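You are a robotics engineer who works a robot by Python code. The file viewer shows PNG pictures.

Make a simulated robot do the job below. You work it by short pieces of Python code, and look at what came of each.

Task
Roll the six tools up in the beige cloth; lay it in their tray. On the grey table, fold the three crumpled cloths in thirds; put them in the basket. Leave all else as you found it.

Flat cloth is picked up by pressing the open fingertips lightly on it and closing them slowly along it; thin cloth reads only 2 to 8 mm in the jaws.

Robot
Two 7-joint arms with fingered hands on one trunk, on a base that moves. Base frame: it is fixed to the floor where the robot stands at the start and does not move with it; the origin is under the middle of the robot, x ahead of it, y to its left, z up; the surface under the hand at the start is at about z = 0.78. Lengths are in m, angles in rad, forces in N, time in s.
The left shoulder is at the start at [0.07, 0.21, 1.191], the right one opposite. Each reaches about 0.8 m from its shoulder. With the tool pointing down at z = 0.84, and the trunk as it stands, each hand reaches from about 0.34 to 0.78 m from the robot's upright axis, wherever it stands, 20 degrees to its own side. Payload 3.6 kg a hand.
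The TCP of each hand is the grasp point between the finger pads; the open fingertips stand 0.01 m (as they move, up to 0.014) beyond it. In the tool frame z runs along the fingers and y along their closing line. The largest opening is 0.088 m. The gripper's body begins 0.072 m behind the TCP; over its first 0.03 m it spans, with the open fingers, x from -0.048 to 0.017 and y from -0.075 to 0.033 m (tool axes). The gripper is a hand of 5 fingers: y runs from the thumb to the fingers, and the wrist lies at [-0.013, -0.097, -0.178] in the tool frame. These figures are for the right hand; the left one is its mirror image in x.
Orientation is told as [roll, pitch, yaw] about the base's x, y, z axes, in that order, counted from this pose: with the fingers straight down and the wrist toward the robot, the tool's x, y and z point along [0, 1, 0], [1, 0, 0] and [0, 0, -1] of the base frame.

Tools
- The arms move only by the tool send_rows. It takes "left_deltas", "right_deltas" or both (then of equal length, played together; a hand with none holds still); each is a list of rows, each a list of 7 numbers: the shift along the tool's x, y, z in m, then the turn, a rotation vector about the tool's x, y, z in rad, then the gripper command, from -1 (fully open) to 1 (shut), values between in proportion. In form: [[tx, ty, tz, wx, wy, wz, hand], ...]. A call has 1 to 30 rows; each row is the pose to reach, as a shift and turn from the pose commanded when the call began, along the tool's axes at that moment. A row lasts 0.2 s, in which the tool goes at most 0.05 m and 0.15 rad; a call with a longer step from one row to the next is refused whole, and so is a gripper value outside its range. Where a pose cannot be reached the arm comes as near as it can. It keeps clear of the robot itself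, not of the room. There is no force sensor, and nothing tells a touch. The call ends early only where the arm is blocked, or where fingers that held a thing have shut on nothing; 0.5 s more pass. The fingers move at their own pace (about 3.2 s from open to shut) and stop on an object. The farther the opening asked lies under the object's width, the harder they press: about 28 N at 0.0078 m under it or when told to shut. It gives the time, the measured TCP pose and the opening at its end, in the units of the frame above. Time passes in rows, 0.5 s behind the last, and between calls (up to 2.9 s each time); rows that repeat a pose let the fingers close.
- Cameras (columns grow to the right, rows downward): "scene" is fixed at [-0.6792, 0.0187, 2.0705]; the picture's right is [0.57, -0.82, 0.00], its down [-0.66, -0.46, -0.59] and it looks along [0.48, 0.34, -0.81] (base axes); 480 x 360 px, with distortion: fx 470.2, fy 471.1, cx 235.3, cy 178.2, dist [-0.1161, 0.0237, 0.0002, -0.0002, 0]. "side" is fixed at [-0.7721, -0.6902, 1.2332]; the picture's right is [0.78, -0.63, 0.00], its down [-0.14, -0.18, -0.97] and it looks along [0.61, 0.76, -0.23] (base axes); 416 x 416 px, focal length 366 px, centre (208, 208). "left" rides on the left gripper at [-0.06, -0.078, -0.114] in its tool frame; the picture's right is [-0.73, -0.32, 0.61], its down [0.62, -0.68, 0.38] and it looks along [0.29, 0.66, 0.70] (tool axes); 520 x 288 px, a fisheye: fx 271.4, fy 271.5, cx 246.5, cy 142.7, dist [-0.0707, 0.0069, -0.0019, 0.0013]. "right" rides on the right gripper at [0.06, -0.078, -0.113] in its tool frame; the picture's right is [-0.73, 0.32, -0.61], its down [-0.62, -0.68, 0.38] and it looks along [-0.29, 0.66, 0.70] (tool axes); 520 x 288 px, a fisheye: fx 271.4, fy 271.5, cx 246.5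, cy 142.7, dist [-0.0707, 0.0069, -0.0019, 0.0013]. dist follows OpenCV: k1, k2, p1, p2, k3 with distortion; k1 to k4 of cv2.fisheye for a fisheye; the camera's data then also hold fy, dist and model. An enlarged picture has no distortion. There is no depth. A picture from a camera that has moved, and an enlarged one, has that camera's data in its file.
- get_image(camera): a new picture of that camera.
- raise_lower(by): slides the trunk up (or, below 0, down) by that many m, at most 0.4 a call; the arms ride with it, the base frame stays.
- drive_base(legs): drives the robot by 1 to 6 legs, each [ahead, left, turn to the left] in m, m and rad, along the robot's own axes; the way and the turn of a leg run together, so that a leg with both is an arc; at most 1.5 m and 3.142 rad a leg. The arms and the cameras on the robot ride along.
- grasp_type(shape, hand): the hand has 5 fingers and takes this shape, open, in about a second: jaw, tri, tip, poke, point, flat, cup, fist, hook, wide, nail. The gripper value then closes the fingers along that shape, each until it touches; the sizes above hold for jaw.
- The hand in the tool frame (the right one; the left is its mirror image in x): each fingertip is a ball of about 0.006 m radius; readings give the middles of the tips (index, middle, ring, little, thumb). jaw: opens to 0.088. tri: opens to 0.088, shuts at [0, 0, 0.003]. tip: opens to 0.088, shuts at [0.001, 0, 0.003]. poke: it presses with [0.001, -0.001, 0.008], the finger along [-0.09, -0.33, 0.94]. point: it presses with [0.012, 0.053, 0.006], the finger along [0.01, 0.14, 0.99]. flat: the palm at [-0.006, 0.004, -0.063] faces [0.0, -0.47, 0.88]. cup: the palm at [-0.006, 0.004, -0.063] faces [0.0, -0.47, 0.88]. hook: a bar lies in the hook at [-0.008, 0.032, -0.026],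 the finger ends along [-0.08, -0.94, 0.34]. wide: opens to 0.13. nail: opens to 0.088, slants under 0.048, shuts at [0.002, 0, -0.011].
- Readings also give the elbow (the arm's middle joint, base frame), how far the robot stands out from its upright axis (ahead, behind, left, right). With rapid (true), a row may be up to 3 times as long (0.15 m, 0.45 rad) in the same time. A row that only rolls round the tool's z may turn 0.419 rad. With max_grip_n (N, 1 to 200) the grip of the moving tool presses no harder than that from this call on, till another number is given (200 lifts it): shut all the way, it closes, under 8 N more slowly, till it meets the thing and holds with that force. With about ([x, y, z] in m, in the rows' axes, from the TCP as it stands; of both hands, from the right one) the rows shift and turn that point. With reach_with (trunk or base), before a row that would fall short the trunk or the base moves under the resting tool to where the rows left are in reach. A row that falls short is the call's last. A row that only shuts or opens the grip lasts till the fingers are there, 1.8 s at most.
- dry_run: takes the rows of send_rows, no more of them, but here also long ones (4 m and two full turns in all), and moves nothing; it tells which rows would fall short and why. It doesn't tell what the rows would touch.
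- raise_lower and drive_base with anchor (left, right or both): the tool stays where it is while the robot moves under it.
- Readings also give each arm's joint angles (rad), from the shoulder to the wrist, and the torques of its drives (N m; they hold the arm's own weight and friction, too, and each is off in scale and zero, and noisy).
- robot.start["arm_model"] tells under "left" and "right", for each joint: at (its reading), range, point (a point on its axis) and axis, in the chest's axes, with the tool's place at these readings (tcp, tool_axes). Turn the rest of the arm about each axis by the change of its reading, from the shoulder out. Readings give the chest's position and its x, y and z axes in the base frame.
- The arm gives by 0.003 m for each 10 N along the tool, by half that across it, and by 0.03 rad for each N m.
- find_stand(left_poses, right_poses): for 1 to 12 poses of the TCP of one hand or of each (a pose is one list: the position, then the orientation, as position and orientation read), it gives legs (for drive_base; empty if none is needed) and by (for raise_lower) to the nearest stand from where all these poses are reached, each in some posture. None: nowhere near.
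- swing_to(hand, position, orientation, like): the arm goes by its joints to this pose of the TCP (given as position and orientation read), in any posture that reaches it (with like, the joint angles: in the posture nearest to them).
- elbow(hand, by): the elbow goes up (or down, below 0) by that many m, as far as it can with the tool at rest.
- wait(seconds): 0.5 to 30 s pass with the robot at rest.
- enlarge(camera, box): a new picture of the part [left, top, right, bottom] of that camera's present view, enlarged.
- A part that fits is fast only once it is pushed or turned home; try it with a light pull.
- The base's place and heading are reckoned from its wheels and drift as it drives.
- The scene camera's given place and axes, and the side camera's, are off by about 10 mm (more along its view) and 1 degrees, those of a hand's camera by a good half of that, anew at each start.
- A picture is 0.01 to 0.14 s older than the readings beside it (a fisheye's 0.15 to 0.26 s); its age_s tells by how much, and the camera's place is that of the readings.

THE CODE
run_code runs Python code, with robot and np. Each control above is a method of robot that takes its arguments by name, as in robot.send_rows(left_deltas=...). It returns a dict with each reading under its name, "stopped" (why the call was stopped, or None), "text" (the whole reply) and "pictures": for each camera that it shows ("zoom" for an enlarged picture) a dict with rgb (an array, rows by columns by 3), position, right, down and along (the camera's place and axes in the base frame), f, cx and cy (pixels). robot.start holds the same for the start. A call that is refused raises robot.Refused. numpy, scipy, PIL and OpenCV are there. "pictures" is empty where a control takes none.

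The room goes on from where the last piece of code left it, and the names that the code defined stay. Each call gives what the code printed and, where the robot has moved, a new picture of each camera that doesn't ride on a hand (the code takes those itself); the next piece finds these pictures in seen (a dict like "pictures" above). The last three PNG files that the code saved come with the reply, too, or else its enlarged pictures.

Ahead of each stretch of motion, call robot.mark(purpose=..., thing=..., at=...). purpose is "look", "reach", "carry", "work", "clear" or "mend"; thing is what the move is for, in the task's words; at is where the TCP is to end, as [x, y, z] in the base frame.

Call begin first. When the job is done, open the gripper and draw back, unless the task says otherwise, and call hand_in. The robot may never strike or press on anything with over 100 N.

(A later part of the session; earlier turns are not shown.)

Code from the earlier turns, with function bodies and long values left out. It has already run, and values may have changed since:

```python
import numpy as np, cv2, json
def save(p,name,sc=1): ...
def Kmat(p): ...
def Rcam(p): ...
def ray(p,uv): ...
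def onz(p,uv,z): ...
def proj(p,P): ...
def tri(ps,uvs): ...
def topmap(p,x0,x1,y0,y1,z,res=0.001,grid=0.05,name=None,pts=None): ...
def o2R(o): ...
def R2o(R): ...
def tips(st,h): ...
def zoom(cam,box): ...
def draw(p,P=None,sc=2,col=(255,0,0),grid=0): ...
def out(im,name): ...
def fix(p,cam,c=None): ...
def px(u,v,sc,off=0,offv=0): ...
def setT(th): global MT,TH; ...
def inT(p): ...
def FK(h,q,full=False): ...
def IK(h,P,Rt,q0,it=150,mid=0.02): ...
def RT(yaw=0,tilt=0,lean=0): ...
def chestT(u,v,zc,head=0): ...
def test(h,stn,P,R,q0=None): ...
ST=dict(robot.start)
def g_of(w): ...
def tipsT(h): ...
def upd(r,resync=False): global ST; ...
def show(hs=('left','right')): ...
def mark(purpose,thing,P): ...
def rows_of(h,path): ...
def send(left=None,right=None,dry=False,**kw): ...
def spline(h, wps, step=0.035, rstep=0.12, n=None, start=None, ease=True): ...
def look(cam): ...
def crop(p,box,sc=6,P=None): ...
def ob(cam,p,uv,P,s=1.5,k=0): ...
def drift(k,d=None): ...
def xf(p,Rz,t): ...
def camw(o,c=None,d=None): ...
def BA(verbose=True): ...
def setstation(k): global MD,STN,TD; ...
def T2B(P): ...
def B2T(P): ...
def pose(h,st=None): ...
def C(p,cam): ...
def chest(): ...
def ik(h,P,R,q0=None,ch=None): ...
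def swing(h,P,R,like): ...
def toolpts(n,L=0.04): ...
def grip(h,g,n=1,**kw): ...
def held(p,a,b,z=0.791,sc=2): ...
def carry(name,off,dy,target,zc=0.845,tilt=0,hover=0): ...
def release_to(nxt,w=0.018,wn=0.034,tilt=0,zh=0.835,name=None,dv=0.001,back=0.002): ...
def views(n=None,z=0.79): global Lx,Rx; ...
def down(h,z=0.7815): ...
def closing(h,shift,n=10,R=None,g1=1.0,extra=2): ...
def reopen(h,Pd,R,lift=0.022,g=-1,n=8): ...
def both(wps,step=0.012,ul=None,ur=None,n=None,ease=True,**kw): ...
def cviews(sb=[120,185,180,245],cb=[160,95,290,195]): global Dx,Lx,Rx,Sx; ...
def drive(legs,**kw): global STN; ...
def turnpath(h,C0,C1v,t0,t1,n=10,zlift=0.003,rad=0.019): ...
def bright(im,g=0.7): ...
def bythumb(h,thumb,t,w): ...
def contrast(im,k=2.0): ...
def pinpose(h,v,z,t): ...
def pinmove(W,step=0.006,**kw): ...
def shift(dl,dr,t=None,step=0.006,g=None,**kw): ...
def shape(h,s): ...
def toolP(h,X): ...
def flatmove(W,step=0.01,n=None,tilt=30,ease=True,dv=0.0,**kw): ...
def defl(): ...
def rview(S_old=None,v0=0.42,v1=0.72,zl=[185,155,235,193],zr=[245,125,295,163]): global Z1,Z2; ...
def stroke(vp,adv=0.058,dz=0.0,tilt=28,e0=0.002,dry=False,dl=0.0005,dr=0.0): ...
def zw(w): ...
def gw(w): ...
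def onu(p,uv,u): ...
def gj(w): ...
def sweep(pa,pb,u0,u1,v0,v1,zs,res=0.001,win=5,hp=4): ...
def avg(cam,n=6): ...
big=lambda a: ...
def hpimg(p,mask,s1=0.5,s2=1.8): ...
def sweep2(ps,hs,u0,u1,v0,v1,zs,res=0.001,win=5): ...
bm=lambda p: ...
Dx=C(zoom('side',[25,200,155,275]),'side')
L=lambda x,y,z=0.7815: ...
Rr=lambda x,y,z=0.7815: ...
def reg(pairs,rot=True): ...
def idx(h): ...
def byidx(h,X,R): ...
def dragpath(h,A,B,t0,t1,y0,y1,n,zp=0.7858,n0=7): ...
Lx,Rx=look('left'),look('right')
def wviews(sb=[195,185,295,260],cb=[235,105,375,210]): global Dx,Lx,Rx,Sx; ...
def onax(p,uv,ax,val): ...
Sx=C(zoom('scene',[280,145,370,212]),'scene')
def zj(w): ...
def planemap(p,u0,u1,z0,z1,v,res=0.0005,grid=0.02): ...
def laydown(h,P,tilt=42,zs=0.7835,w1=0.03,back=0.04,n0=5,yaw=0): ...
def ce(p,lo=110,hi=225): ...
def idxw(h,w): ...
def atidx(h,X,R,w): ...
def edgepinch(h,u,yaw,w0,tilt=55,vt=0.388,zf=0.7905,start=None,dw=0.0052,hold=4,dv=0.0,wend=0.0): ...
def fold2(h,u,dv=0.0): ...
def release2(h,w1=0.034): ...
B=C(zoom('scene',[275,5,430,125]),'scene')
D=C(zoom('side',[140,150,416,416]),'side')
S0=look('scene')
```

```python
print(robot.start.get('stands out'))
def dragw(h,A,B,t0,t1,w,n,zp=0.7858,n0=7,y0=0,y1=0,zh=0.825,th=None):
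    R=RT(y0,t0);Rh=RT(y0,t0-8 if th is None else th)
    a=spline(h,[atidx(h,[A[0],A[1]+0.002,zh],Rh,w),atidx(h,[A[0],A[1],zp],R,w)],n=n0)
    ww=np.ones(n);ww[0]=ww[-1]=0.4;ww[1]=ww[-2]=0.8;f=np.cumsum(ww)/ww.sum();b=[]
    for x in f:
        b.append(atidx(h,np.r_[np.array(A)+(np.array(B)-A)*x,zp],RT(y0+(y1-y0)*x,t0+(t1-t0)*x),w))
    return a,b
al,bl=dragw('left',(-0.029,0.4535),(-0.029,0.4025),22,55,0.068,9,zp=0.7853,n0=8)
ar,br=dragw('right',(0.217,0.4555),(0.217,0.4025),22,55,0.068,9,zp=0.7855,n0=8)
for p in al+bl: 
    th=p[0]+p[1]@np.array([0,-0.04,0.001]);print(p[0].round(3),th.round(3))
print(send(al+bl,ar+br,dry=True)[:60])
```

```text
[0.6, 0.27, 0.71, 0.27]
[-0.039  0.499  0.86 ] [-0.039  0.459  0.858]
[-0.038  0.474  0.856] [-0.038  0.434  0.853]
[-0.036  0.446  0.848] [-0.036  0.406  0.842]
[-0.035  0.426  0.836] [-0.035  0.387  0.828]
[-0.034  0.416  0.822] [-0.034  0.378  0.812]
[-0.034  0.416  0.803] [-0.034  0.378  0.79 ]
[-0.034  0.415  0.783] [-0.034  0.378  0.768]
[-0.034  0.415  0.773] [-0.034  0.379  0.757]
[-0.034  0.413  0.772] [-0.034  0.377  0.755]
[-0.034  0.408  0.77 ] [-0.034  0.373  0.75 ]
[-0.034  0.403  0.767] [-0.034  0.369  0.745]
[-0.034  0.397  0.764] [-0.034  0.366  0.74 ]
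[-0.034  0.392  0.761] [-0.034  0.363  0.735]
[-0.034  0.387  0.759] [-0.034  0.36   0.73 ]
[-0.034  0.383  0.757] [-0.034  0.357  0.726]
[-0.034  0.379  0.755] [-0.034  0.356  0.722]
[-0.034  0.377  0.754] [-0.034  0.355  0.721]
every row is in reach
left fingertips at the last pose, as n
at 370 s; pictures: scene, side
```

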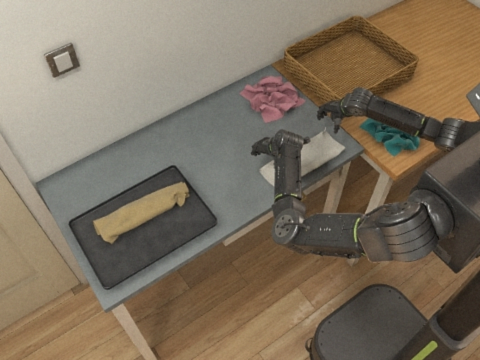

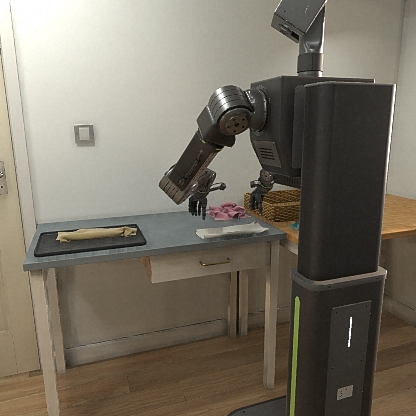

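```python
mark('reach','white cloth',br[-1][0])
send(al+bl,ar+br);show();wviews(sb=[180,180,295,275],cb=[235,105,375,220])
out(topmap(Sx,-0.1,0.3,0.30,0.62,0.783,0.0004,0.02),'b.png');print(tipsT('left').round(4),tipsT('right').round(4))
```

```text
left [-0.0331  0.3742  0.7573] err mm [ 0.9 -2.9  3. ] deg [ 0.  -0.2 -0.3] w 0.0692 q [0.127, 0.323, -1.03, 1.141, -1.751, -1.009, 2.356] tq [2.07, 2.15, 0.12, 2.94, 0.07, 0.17, -0.06] elb [-0.2   0.02  0.97]
right [0.2224 0.3754 0.7561] err mm [ 0.4 -1.7  1.6] deg [0.1 0.  0.4] w 0.0677 q [-0.003, 0.297, -0.744, 1.162, -2.014, -0.86, 2.461] tq [2.38, 0.91, -1.26, 4.91, -0.2, -0.16, -0.02] elb [ 0.36 -0.01  0.97]
t 374.1 chest [ 0.081 -0.104  1.265] stopped None
[[-0.0279  0.3992  0.7887]
 [-0.0417  0.4003  0.7885]
 [-0.0571  0.3973  0.7901]
 [-0.0693  0.3876  0.7966]
 [-0.0335  0.3542  0.7229]] [[0.2168 0.4004 0.787 ]
 [0.232  0.401  0.7863]
 [0.2449 0.3974 0.7887]
 [0.2583 0.3895 0.7969]
 [0.2226 0.3537 0.7211]]
at 374 s; pictures: scene, side, a.png, c.png, b.png
```

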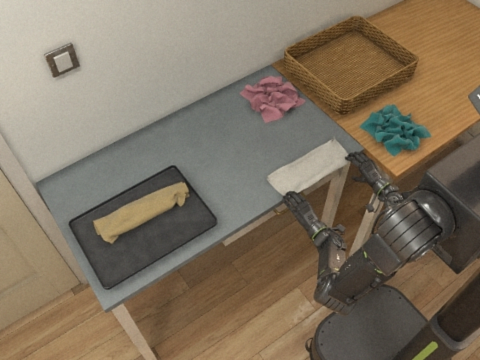

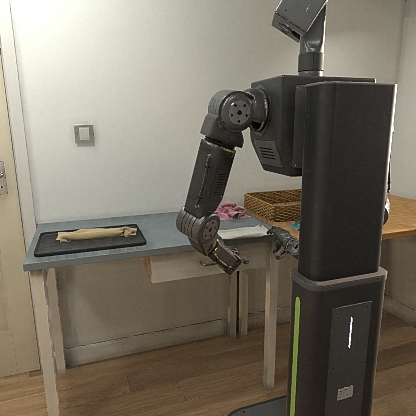

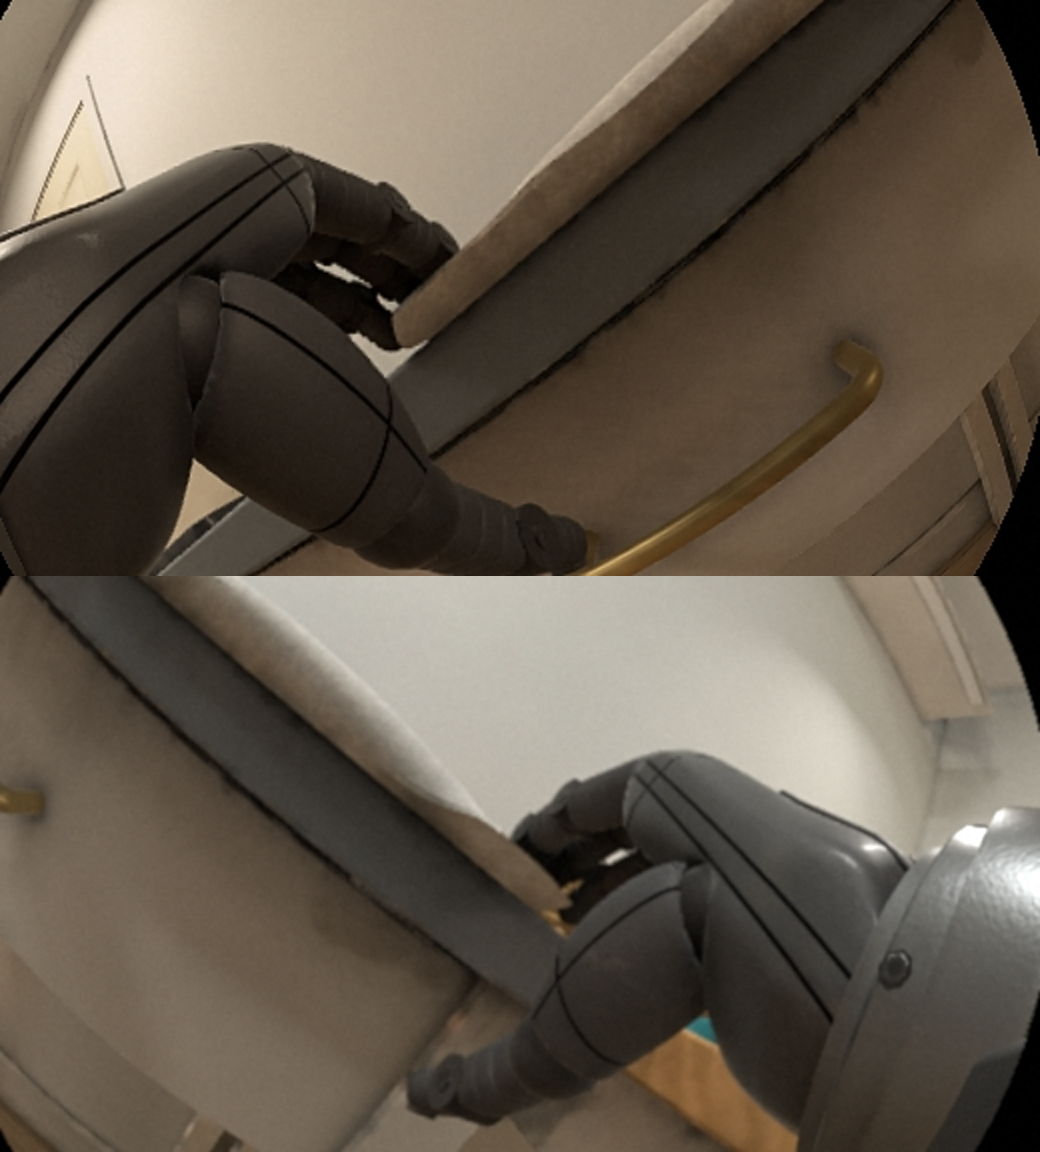

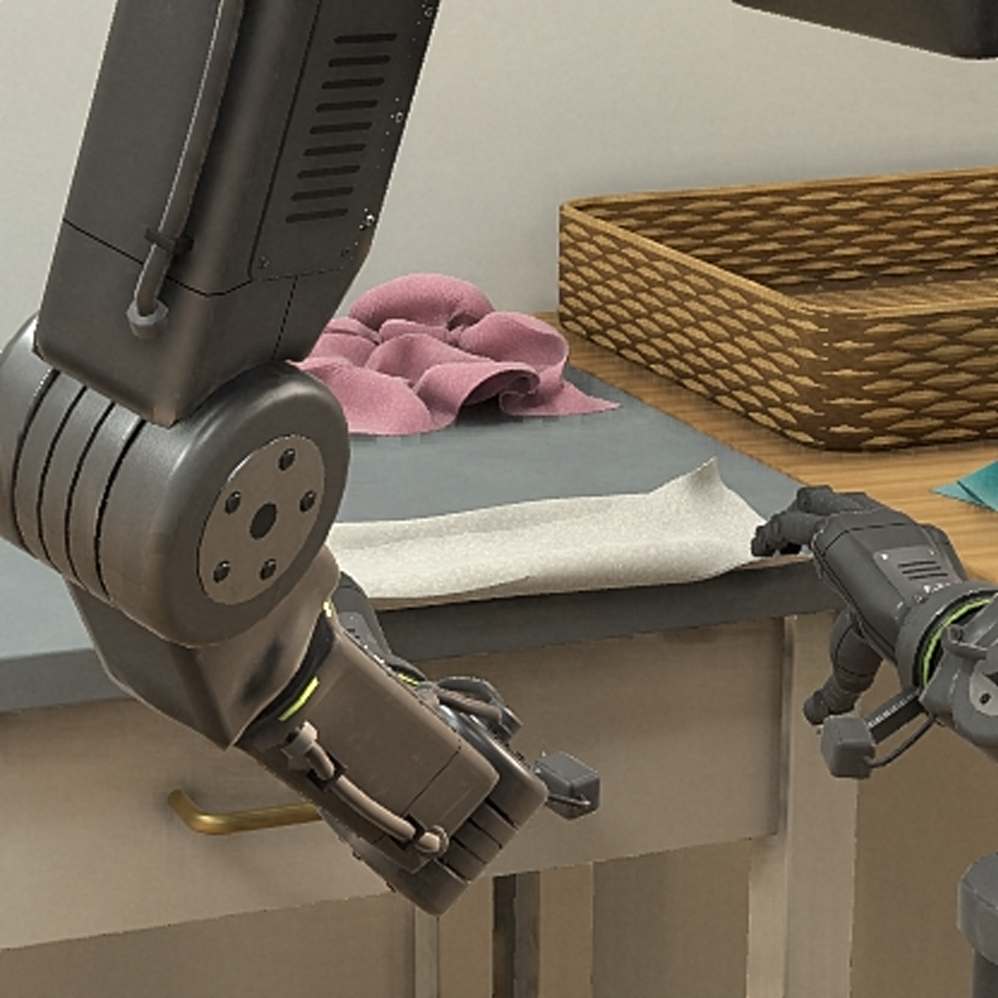

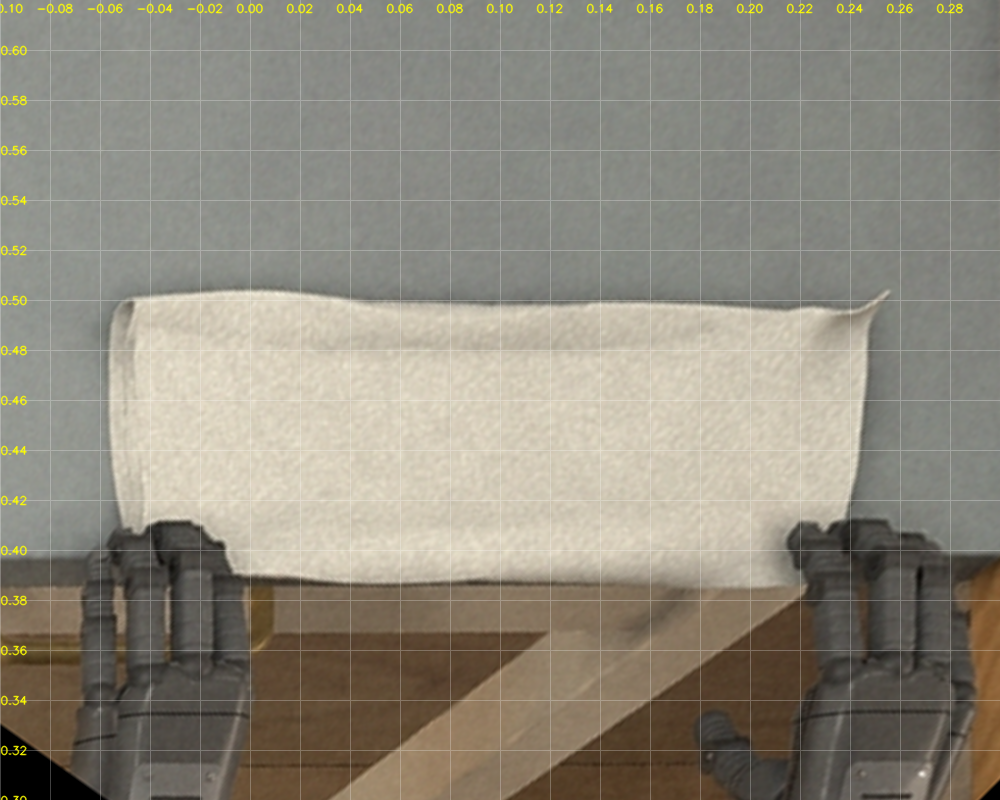

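```python
def stroke(h,u,d,w,zp=0.7853,v1=0.4025,tilt=55,yaw=0):
    R=RT(yaw,tilt)
    a=spline(h,[atidx(h,[u,v1+0.3*d,0.795],R,w),atidx(h,[u,v1+d,0.794],R,w),atidx(h,[u,v1+d,zp],R,w)],n=6)
    return a+[atidx(h,[u,v1+d*f,zp],R,w) for f in (0.85,0.5,0.15,0.0)]
pl=stroke('left',-0.029,0.016,0.052,zp=0.7845,v1=0.4045);pr=stroke('right',0.217,0.013,0.052,zp=0.785,v1=0.4035)
mark('reach','white cloth',pr[-1][0])
send(pl,pr);show();wviews(sb=[180,180,295,275],cb=[235,105,375,220])
out(topmap(Sx,-0.1,0.3,0.30,0.62,0.783,0.0004,0.02),'b.png');print(tipsT('left').round(4),tipsT('right').round(4))
```

```text
left [-0.0333  0.3815  0.7629] err mm [ 0.7 -2.2  2.9] deg [-0.1 -0.2 -0.3] w 0.0529 q [0.138, 0.328, -1.023, 1.159, -1.735, -0.993, 2.339] tq [3.19, 1.97, 0.57, 2.74, 0.04, 0.14, -0.09] elb [-0.21  0.02  0.97]
right [0.2236 0.3816 0.7621] err mm [ 1.6 -1.1  1.6] deg [ 0.1 -0.  -0.1] w 0.0522 q [0.002, 0.302, -0.74, 1.183, -1.986, -0.848, 2.433] tq [3.02, 0.41, -0.98, 5.28, -0.24, -0.48, -0.09] elb [ 0.36 -0.01  0.97]
t 376.9 chest [ 0.08  -0.104  1.265] stopped None
[[-0.0273  0.4033  0.7881]
 [-0.043   0.4022  0.7881]
 [-0.0563  0.4001  0.7893]
 [-0.0696  0.393   0.7962]
 [-0.0329  0.366   0.7344]] [[0.2195 0.4031 0.7882]
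 [0.2336 0.4016 0.7873]
 [0.247  0.4    0.7885]
 [0.2597 0.3924 0.7961]
 [0.2228 0.3654 0.7345]]
at 377 s; pictures: scene, side, a.png, c.png, b.png
```

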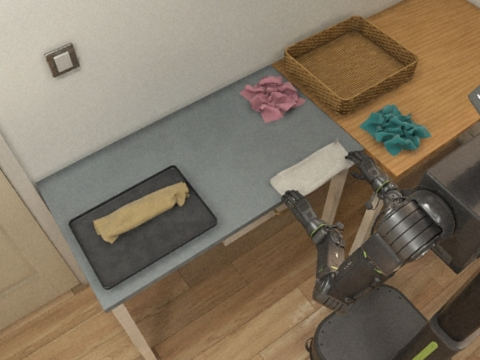

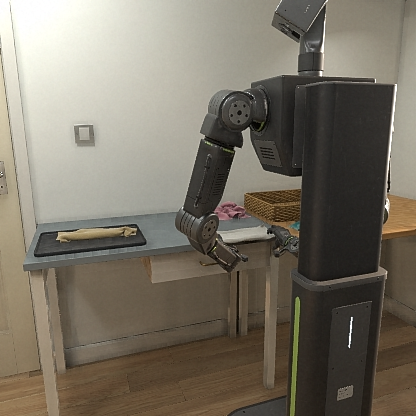

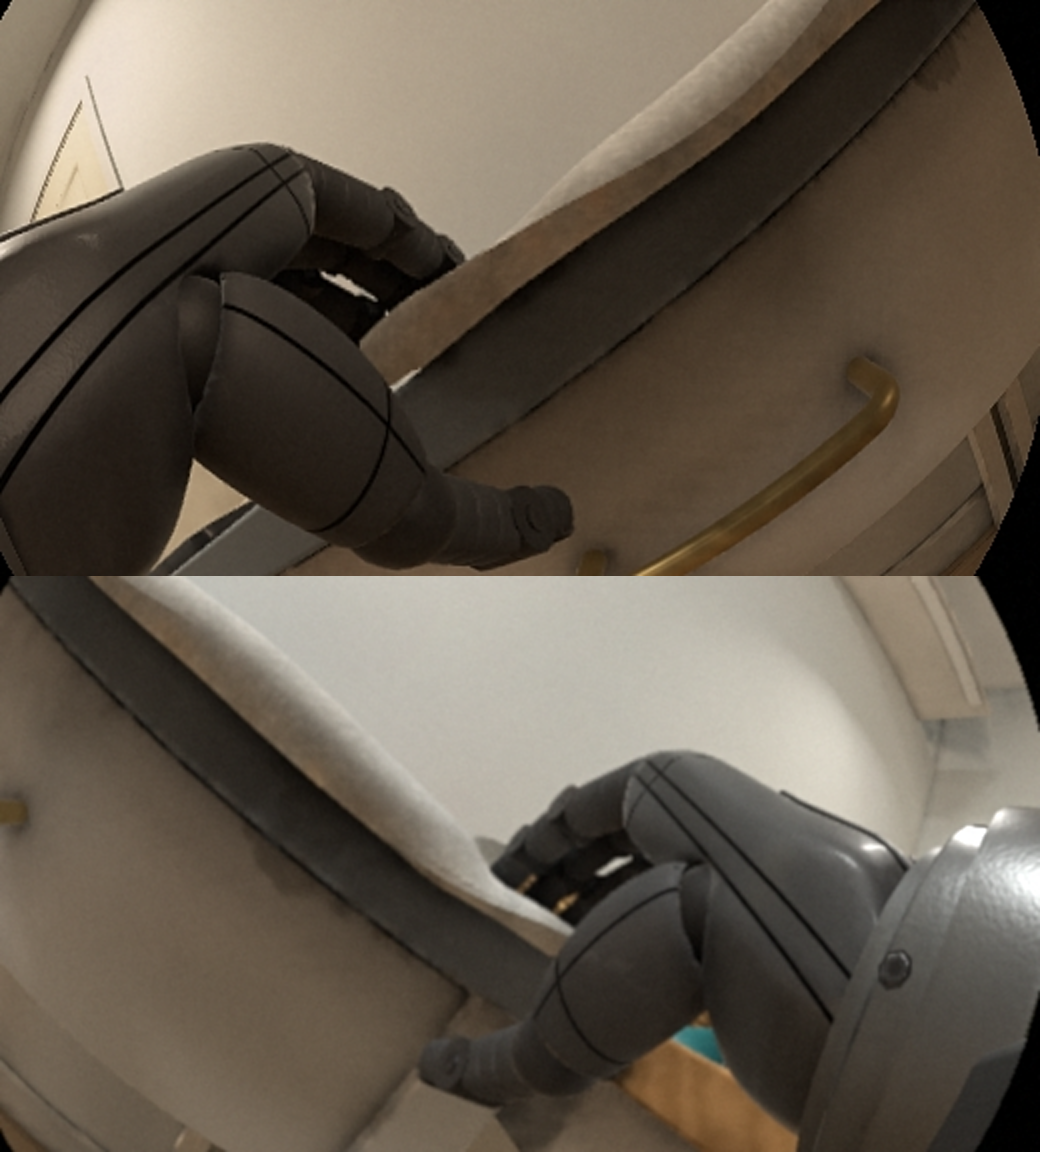

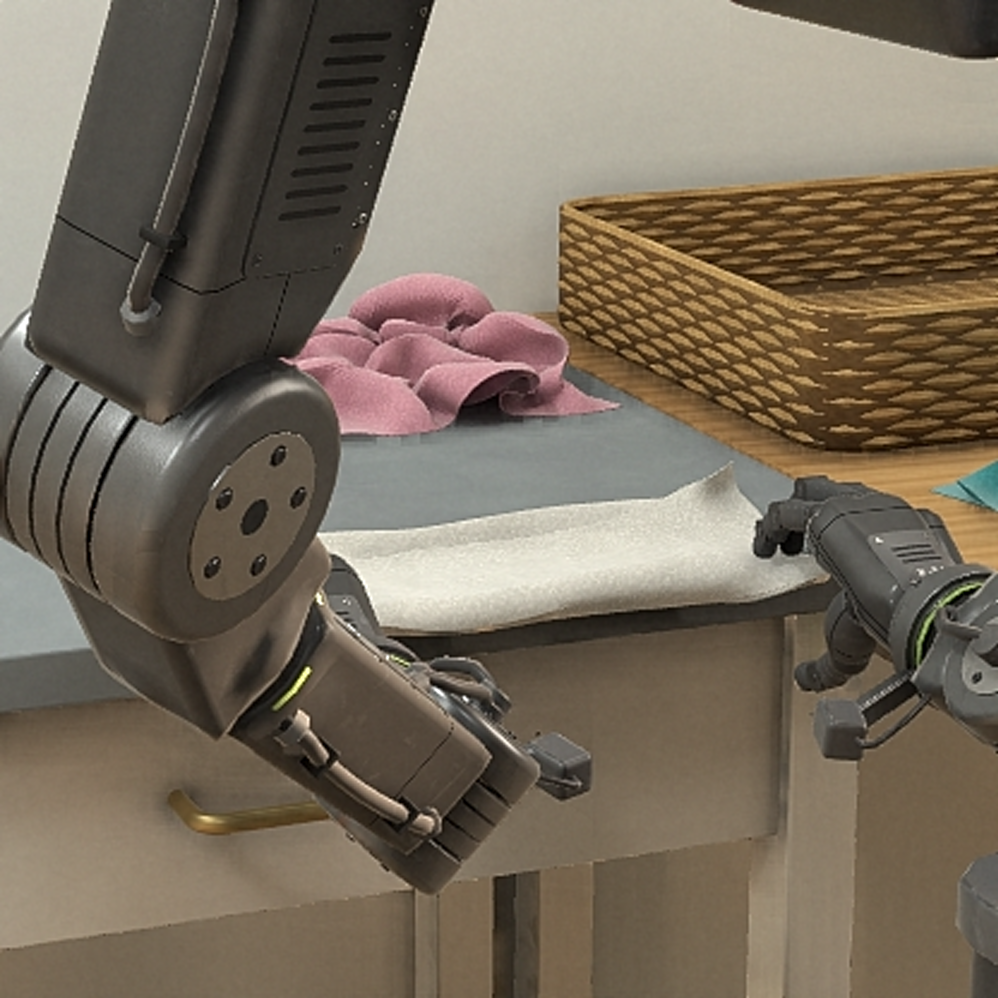

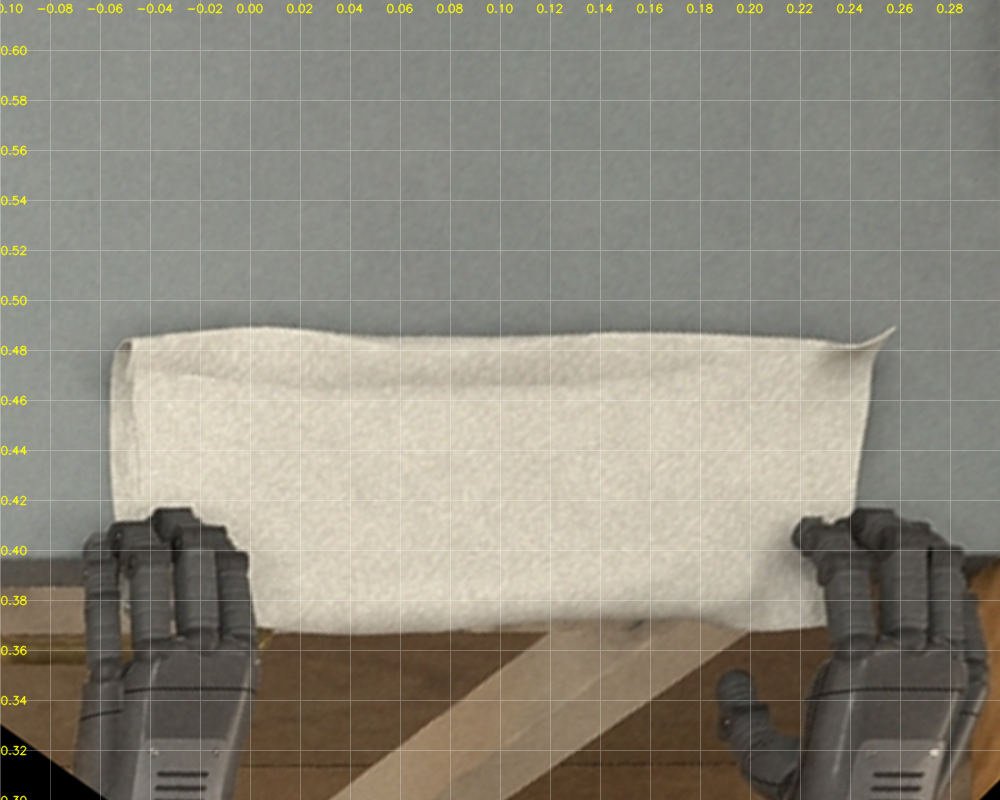

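```python
pl=edgepinch('left',-0.032,0,0.052,vt=0.3895,zf=0.7915,dv=0.001);pr=edgepinch('right',0.222,0,0.052,vt=0.3885,zf=0.7925,dv=0.001)
mark('reach','white cloth',pr[-1][0])
send(pl,pr,max_grip_n=12);show();wviews(sb=[180,180,295,275],cb=[235,105,375,220])
out(topmap(Sx,-0.1,0.3,0.30,0.62,0.783,0.0004,0.02),'b.png');print(tipsT('left').round(4),tipsT('right').round(4))
```

```text
left [-0.0314  0.3861  0.7873] err mm [ 0.6 -2.3  2.6] deg [-0.1 -0.2 -0.3] w 0.0 q [0.117, 0.367, -0.988, 1.293, -1.681, -0.953, 2.231] tq [2.9, 2.24, 0.7, 3.13, 0.07, 0.14, -0.14] elb [-0.22  0.01  0.97]
right [0.2232 0.3867 0.7868] err mm [ 1.2 -0.6  1.1] deg [ 0. -0. -0.] w 0.0 q [-0.042, 0.316, -0.672, 1.319, -1.953, -0.77, 2.335] tq [3.06, 0.63, -0.35, 6.92, -0.36, -0.58, -0.05] elb [ 0.37 -0.02  0.97]
t 380.4 chest [ 0.081 -0.104  1.265] stopped None
[[-0.0297  0.3899  0.7872]
 [-0.0405  0.3927  0.7873]
 [-0.0555  0.3843  0.7858]
 [-0.0657  0.3785  0.7931]
 [-0.0338  0.3834  0.7769]] [[0.217  0.3929 0.7879]
 [0.2339 0.391  0.7879]
 [0.2458 0.3859 0.785 ]
 [0.2598 0.379  0.7928]
 [0.2234 0.3846 0.7811]]
at 381 s; pictures: scene, side, a.png, c.png, b.png
```

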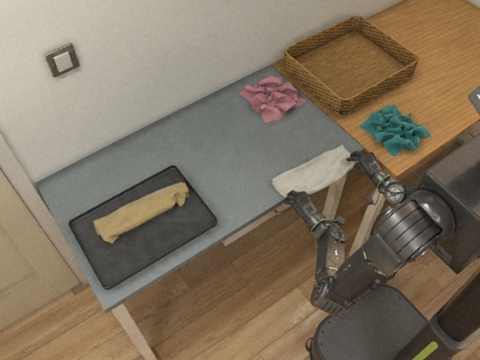

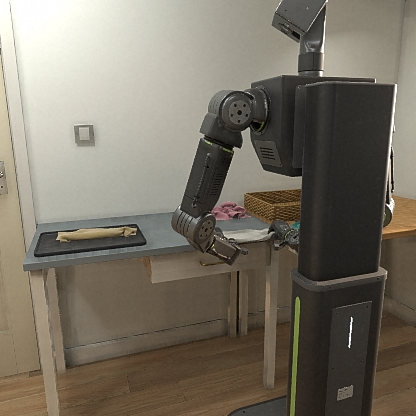

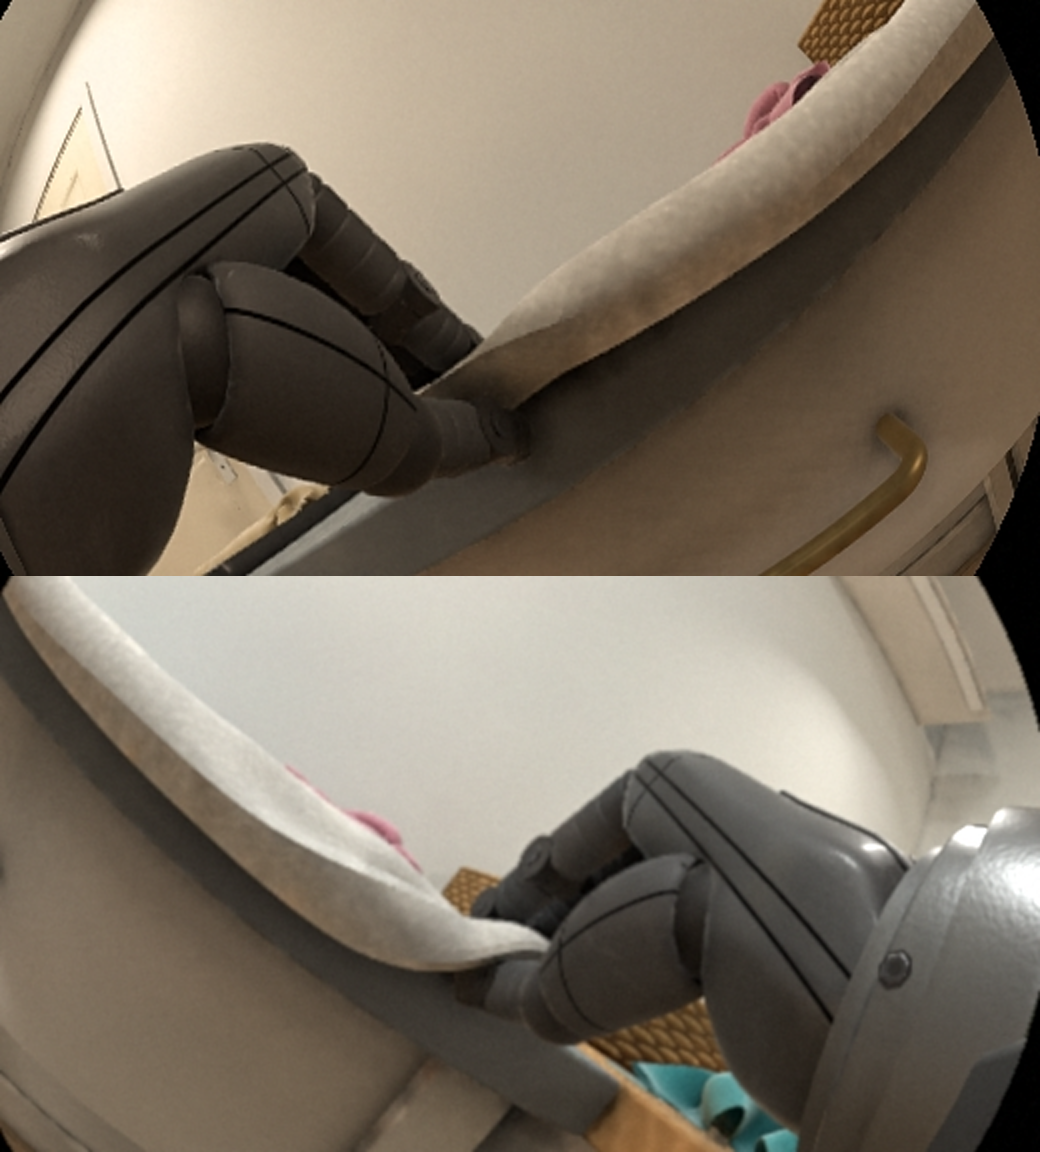

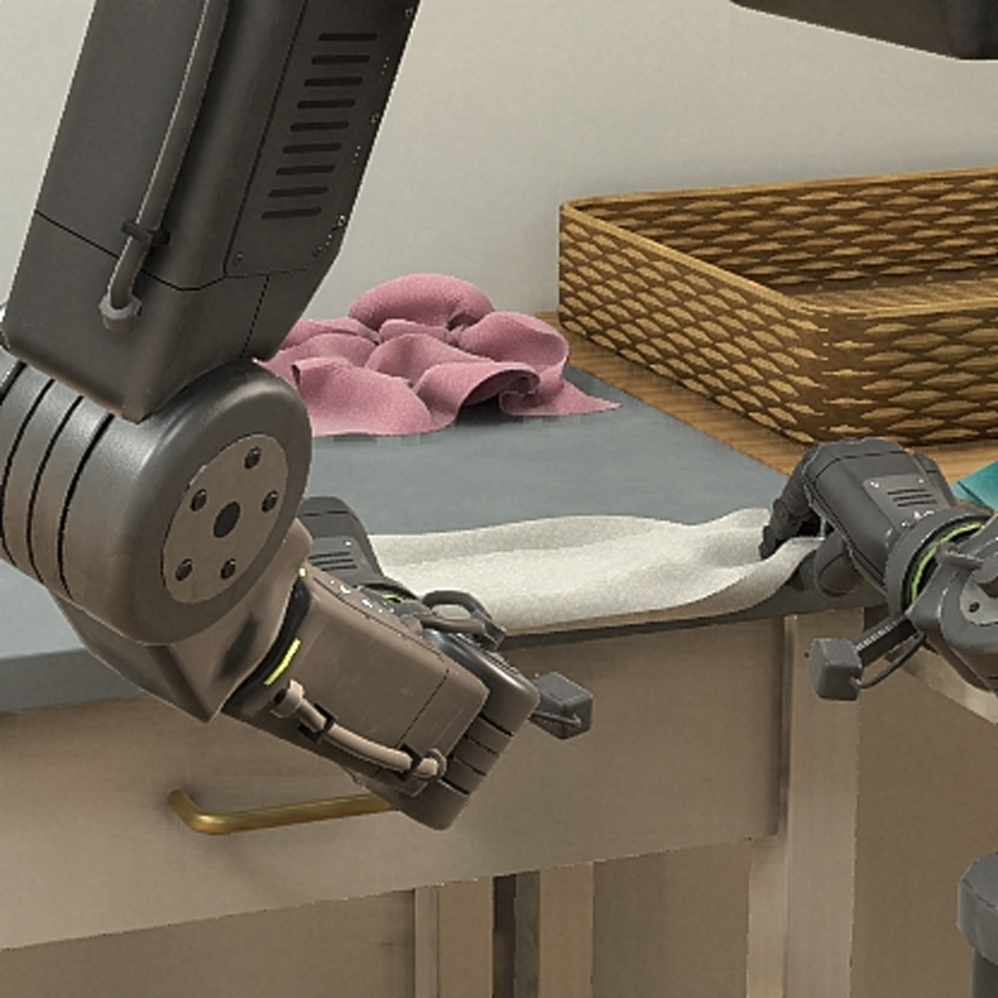

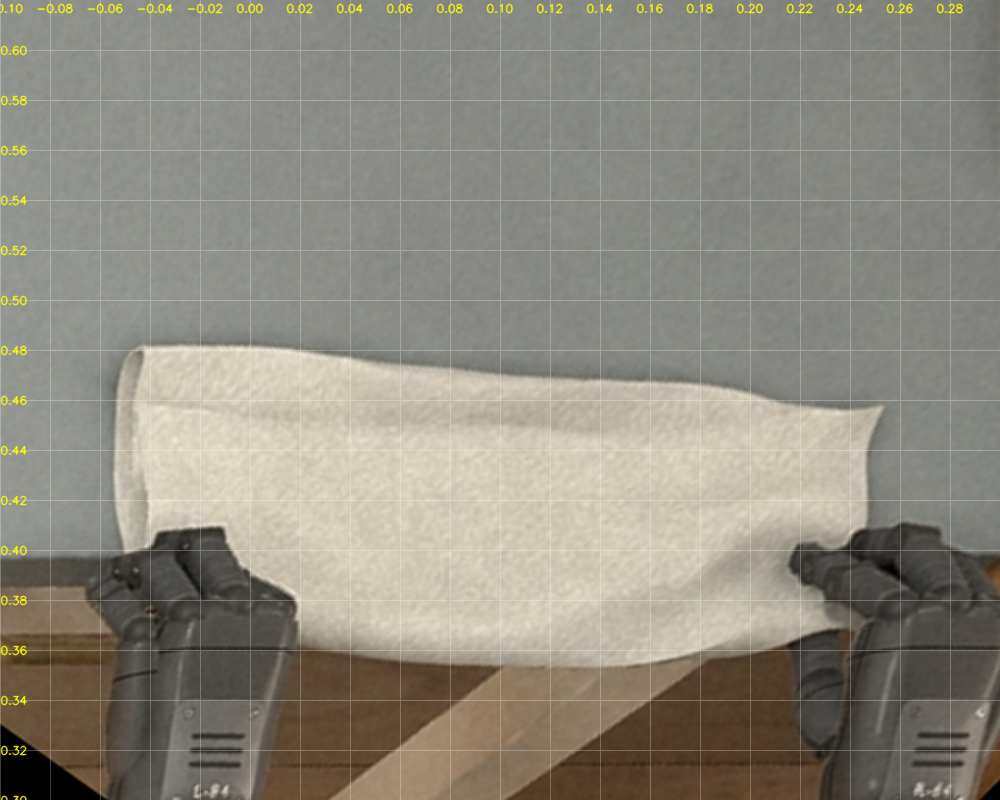

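```python
print(tri([S0,D],[px(1292,968,3),px(545,478,2.4)]))
print(tri([S0,D],[px(1372,818,3),px(440,108,2.4)]))
for stn in [(0.68,0.16,1.265),(0.68,0.18,1.265)]:
    print(stn)
    for (v,z,t) in [(0.72,0.99,50),(0.862,0.89,45),(0.84,0.84,38),(0.815,0.80,35)]:
        print('  ',(v,z,t),[[np.round(x,3).tolist() for x in test(h,stn,(u,v,z),RT(0,t),ST[h+'_joint angles'])] for h,u in(('left',0.542-0.127),('right',0.542+0.127))])
```

```text
(array([-0.02439545, -0.16832613,  0.87753019]), [0.0001, 0.0001])
(array([-0.06293065, -0.1282542 ,  1.14091403]), [0.0279, 0.0279])
(0.68, 0.16, 1.265)
   (0.72, 0.99, 50) [[[0.1, 0.86, -0.52, 1.95, -0.73, -0.62, 1.54], 0.0, 0.0, [0.25, 0.27, 1.06]], [[0.15, -0.06, -0.65, 1.74, -1.08, -0.75, 1.03], 0.0, 0.0, [0.86, 0.3, 0.97]]]
   (0.862, 0.89, 45) [[[0.52, 0.44, -0.58, 1.04, -1.23, -0.23, 1.9], 0.0, 0.0, [0.36, 0.39, 1.03]], [[0.66, -0.17, -0.68, 0.69, -1.39, -0.57, 1.8], 0.0, 0.0, [0.82, 0.43, 1.04]]]
   (0.84, 0.84, 38) [[[0.49, 0.43, -0.62, 1.0, -1.02, -0.22, 1.73], 0.0, 0.0, [0.36, 0.38, 1.03]], [[0.63, -0.19, -0.64, 0.62, -1.36, -0.53, 1.76], 0.0, 0.0, [0.82, 0.42, 1.04]]]
   (0.815, 0.8, 35) [[[0.44, 0.42, -0.62, 0.96, -1.17, -0.21, 1.87], 0.0, 0.0, [0.36, 0.37, 1.02]], [[0.6, -0.2, -0.69, 0.55, -1.39, -0.54, 1.86], 0.0, 0.0, [0.81, 0.42, 1.03]]]
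(0.68, 0.18, 1.265)
   (0.72, 0.99, 50) [[[0.03, 0.89, -0.5, 2.02, -0.77, -0.65, 1.57], 0.0, 0.0, [0.24, 0.28, 1.06]], [[0.09, -0.05, -0.67, 1.8, -1.1, -0.77, 1.02], 0.0, 0.0, [0.86, 0.3, 0.96]]]
   (0.862, 0.89, 45) [[[0.45, 0.48, -0.59, 1.16, -1.1, -0.27, 1.79], 0.0, 0.0, [0.34, 0.39, 1.03]], [[0.56, -0.14, -0.64, 0.87, -1.34, -0.58, 1.66], 0.0, 0.0, [0.83, 0.43, 1.02]]]
   (0.84, 0.84, 38) [[[0.43, 0.49, -0.64, 1.12, -0.93, -0.27, 1.67], 0.0, 0.0, [0.34, 0.39, 1.02]], [[0.52, -0.16, -0.61, 0.81, -1.28, -0.55, 1.6], 0.0, 0.0, [0.83, 0.42, 1.02]]]
   (0.815, 0.8, 35) [[[0.38, 0.47, -0.63, 1.08, -1.05, -0.26, 1.77], 0.0, 0.0, [0.35, 0.37, 1.01]], [[0.49, -0.16, -0.65, 0.75, -1.32, -0.56, 1.69], 0.0, 0.0, [0.83, 0.41, 1.01]]]
at 381 s; pictures: none, as the robot has not moved
```

```python
def liftstrip(h,u): return spline(h,[((u,0.393,0.82),RT(0,54),1),((u,0.425,0.885),RT(0,50),1),((u,0.475,0.975),RT(0,45),1)],n=12)
pl=liftstrip('left',-0.033);pr=liftstrip('right',0.222)
print(send(pl,pr,dry=True)[:40])
mark('carry','white cloth',(0.669,0.815,0.80))
send(pl,pr);show();wviews(sb=[180,150,295,265],cb=[235,85,375,210])
```

```text
every row is in reach
left fingertips at
left [-0.0321  0.4732  0.9762] err mm [ 0.9 -1.8  1.2] deg [-0.  0. -0.] w 0.0 q [0.319, 0.468, -0.777, 1.887, -0.665, -0.899, 1.204] tq [6.81, 2.41, 2.36, 4.58, -0.45, 0.32, -0.04] elb [-0.25  0.07  1.  ]
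right [0.223  0.4739 0.9764] err mm [ 1.  -1.1  1.4] deg [-0.  -0.1 -0. ] w 0.0 q [0.147, 0.375, -0.499, 1.918, -0.597, -0.728, 0.969] tq [6.02, 0.53, 0.4, 7.65, -0.38, 0.23, -0.05] elb [0.39 0.03 0.98]
t 383.6 chest [ 0.081 -0.103  1.265] stopped None
at 384 s; pictures: scene, side, a.png, b.png, c.png
```

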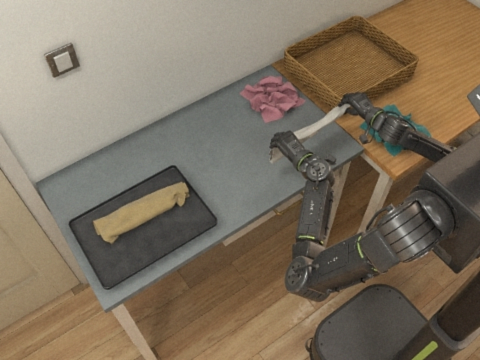

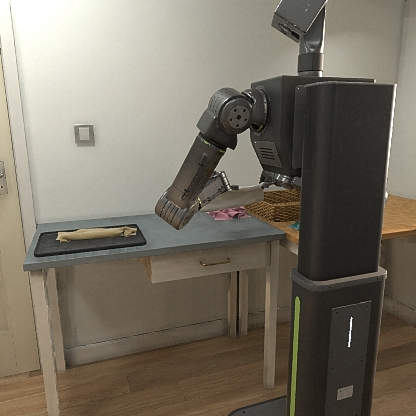

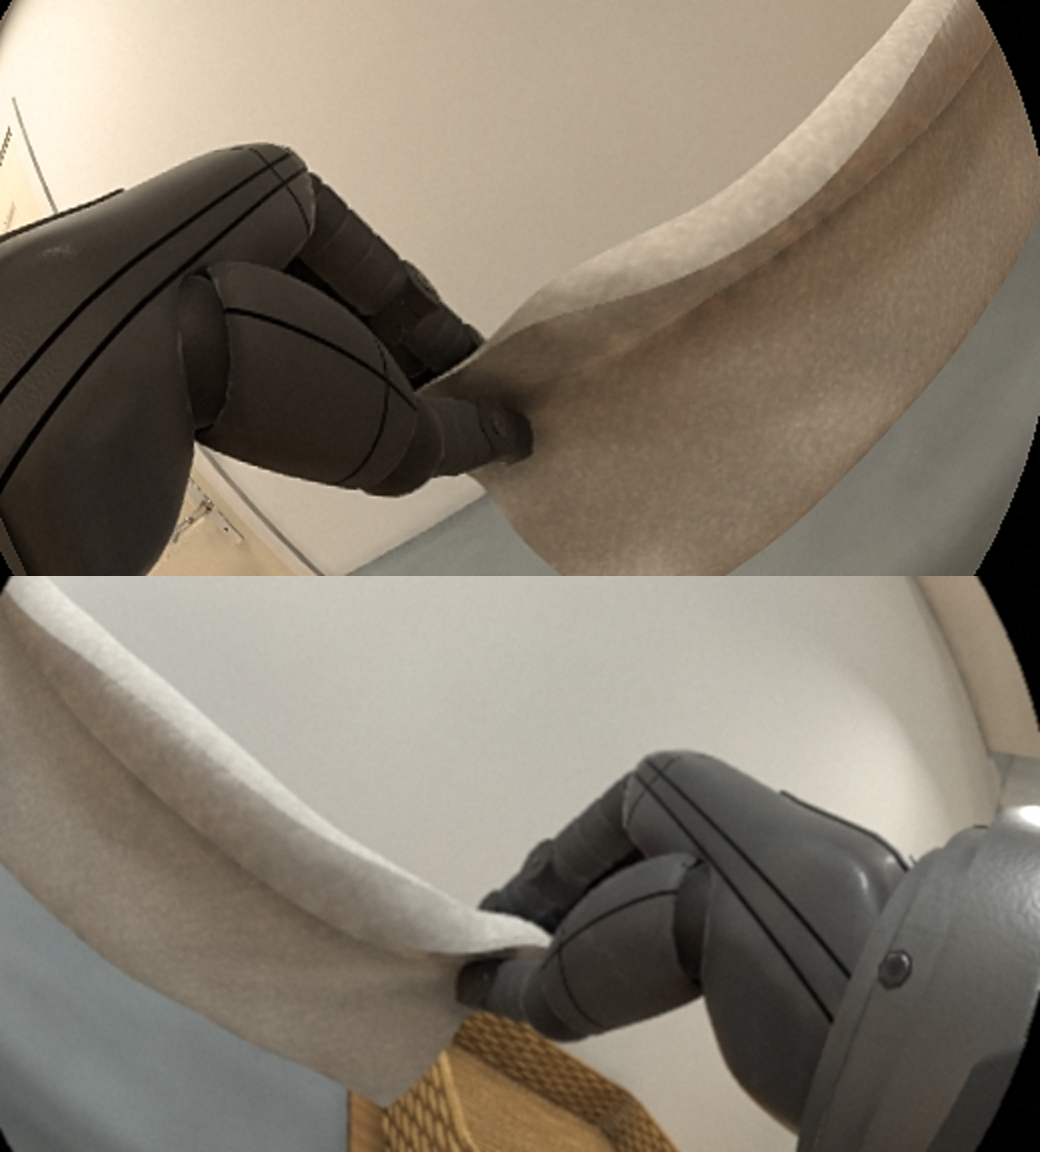

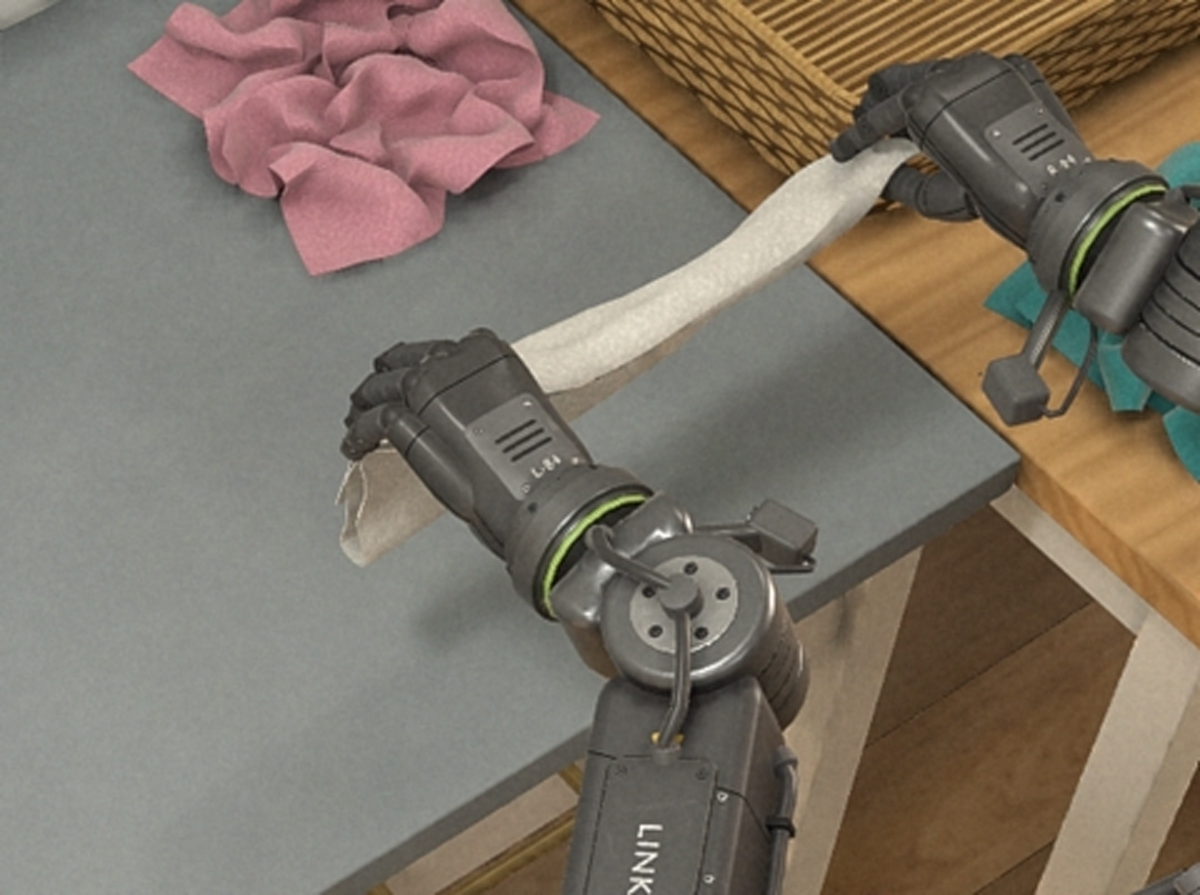

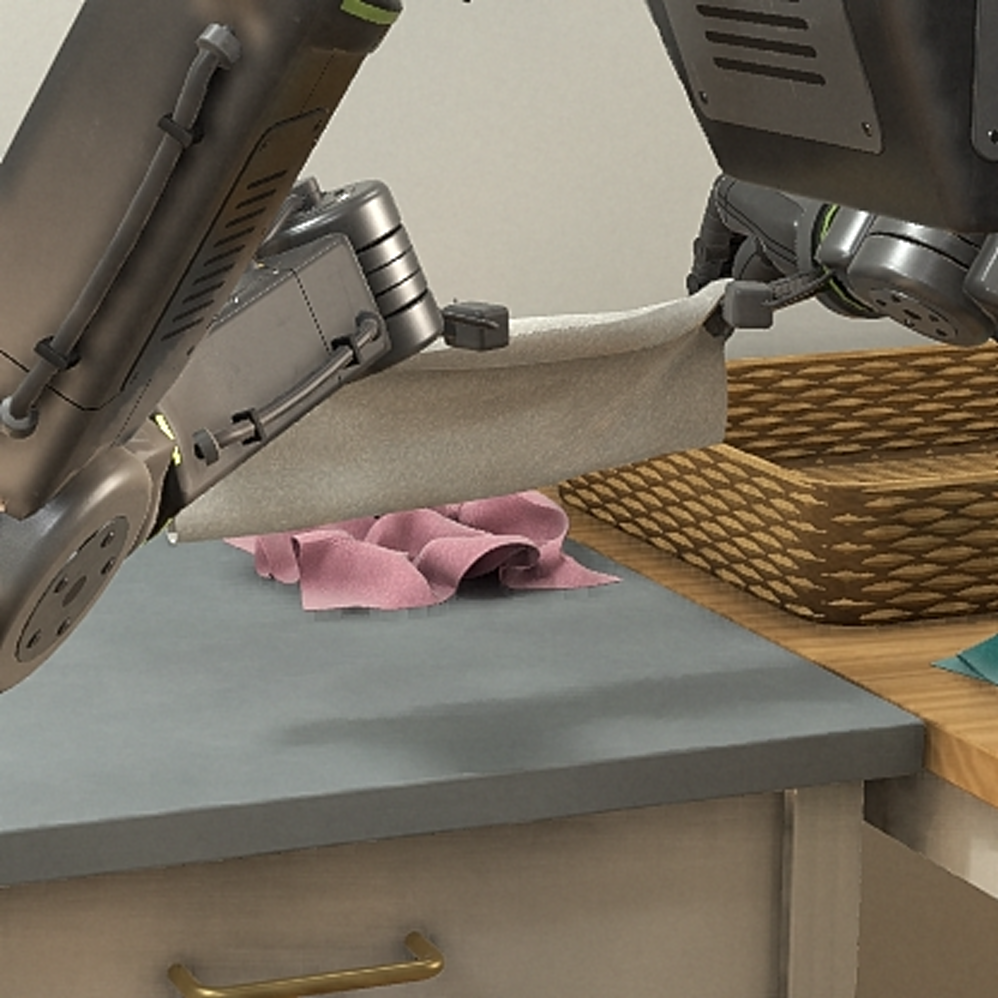

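```python
bl_=tri([Sx,Dx],[px(358,566,2.5),px(174,543,2.4)]);br_=tri([Rx,Dx],[px(383,1107-576,2),px(724,441,2.4)]);print(bl_,br_)
offL=bl_[0]-pose('left')[0];offR=br_[0]-pose('right')[0];print(offL,offR)
assert min(bl_[0][2],br_[0][2])>0.875
b=B2T(np.r_[ST['robot x, y, heading'][:2],0]);print(b)
drive([[0.075,-(0.68-b[0]),0],[0.165-b[1]-0.075,0,0]])
show();print(B2T(np.r_[ST['robot x, y, heading'][:2],0]),ST['robot x, y, heading'])
Lx,Rx=look('left'),look('right');out(np.vstack([draw(Lx),draw(Rx)]),'a.png')
Sx=C(zoom('scene',[275,0,445,130]),'scene');out(draw(Sx,None,2.5),'b.png')
Dx=C(zoom('side',[235,150,355,270]),'side');out(draw(Dx,None,2.4),'c.png')
```

```text
(array([-0.05250651,  0.47538846,  0.88351112]), [0.0003, 0.0003]) (array([0.23857014, 0.49040787, 0.90679954]), [0.0013, 0.0013])
[-0.02036185  0.00221645 -0.09268888] [ 0.01558608  0.01655397 -0.06960046]
[ 0.07809341 -0.10575438  0.        ]
left [0.5768 0.7606 0.9758] err mm [0. 0. 0.] deg [ 0.  0. -0.] w 0.0 q [0.321, 0.468, -0.777, 1.887, -0.665, -0.897, 1.206] tq [6.47, 3.01, 1.93, 4.92, -0.42, 0.21, -0.14] elb [0.35 0.36 1.  ]
right [0.8322 0.755  0.9755] err mm [0. 0. 0.] deg [ 0.  0. -0.] w 0.0 q [0.147, 0.375, -0.497, 1.916, -0.597, -0.726, 0.969] tq [5.35, 1.33, 0.78, 7.76, -0.5, 0.21, -0.05] elb [0.99 0.31 0.98]
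t 388.9 chest [0.676 0.182 1.265] stopped None
[0.67378289 0.17626542 0.        ] [0.7019, -0.0571, 1.208]
at 389 s; pictures: scene, side, a.png, b.png, c.png
```

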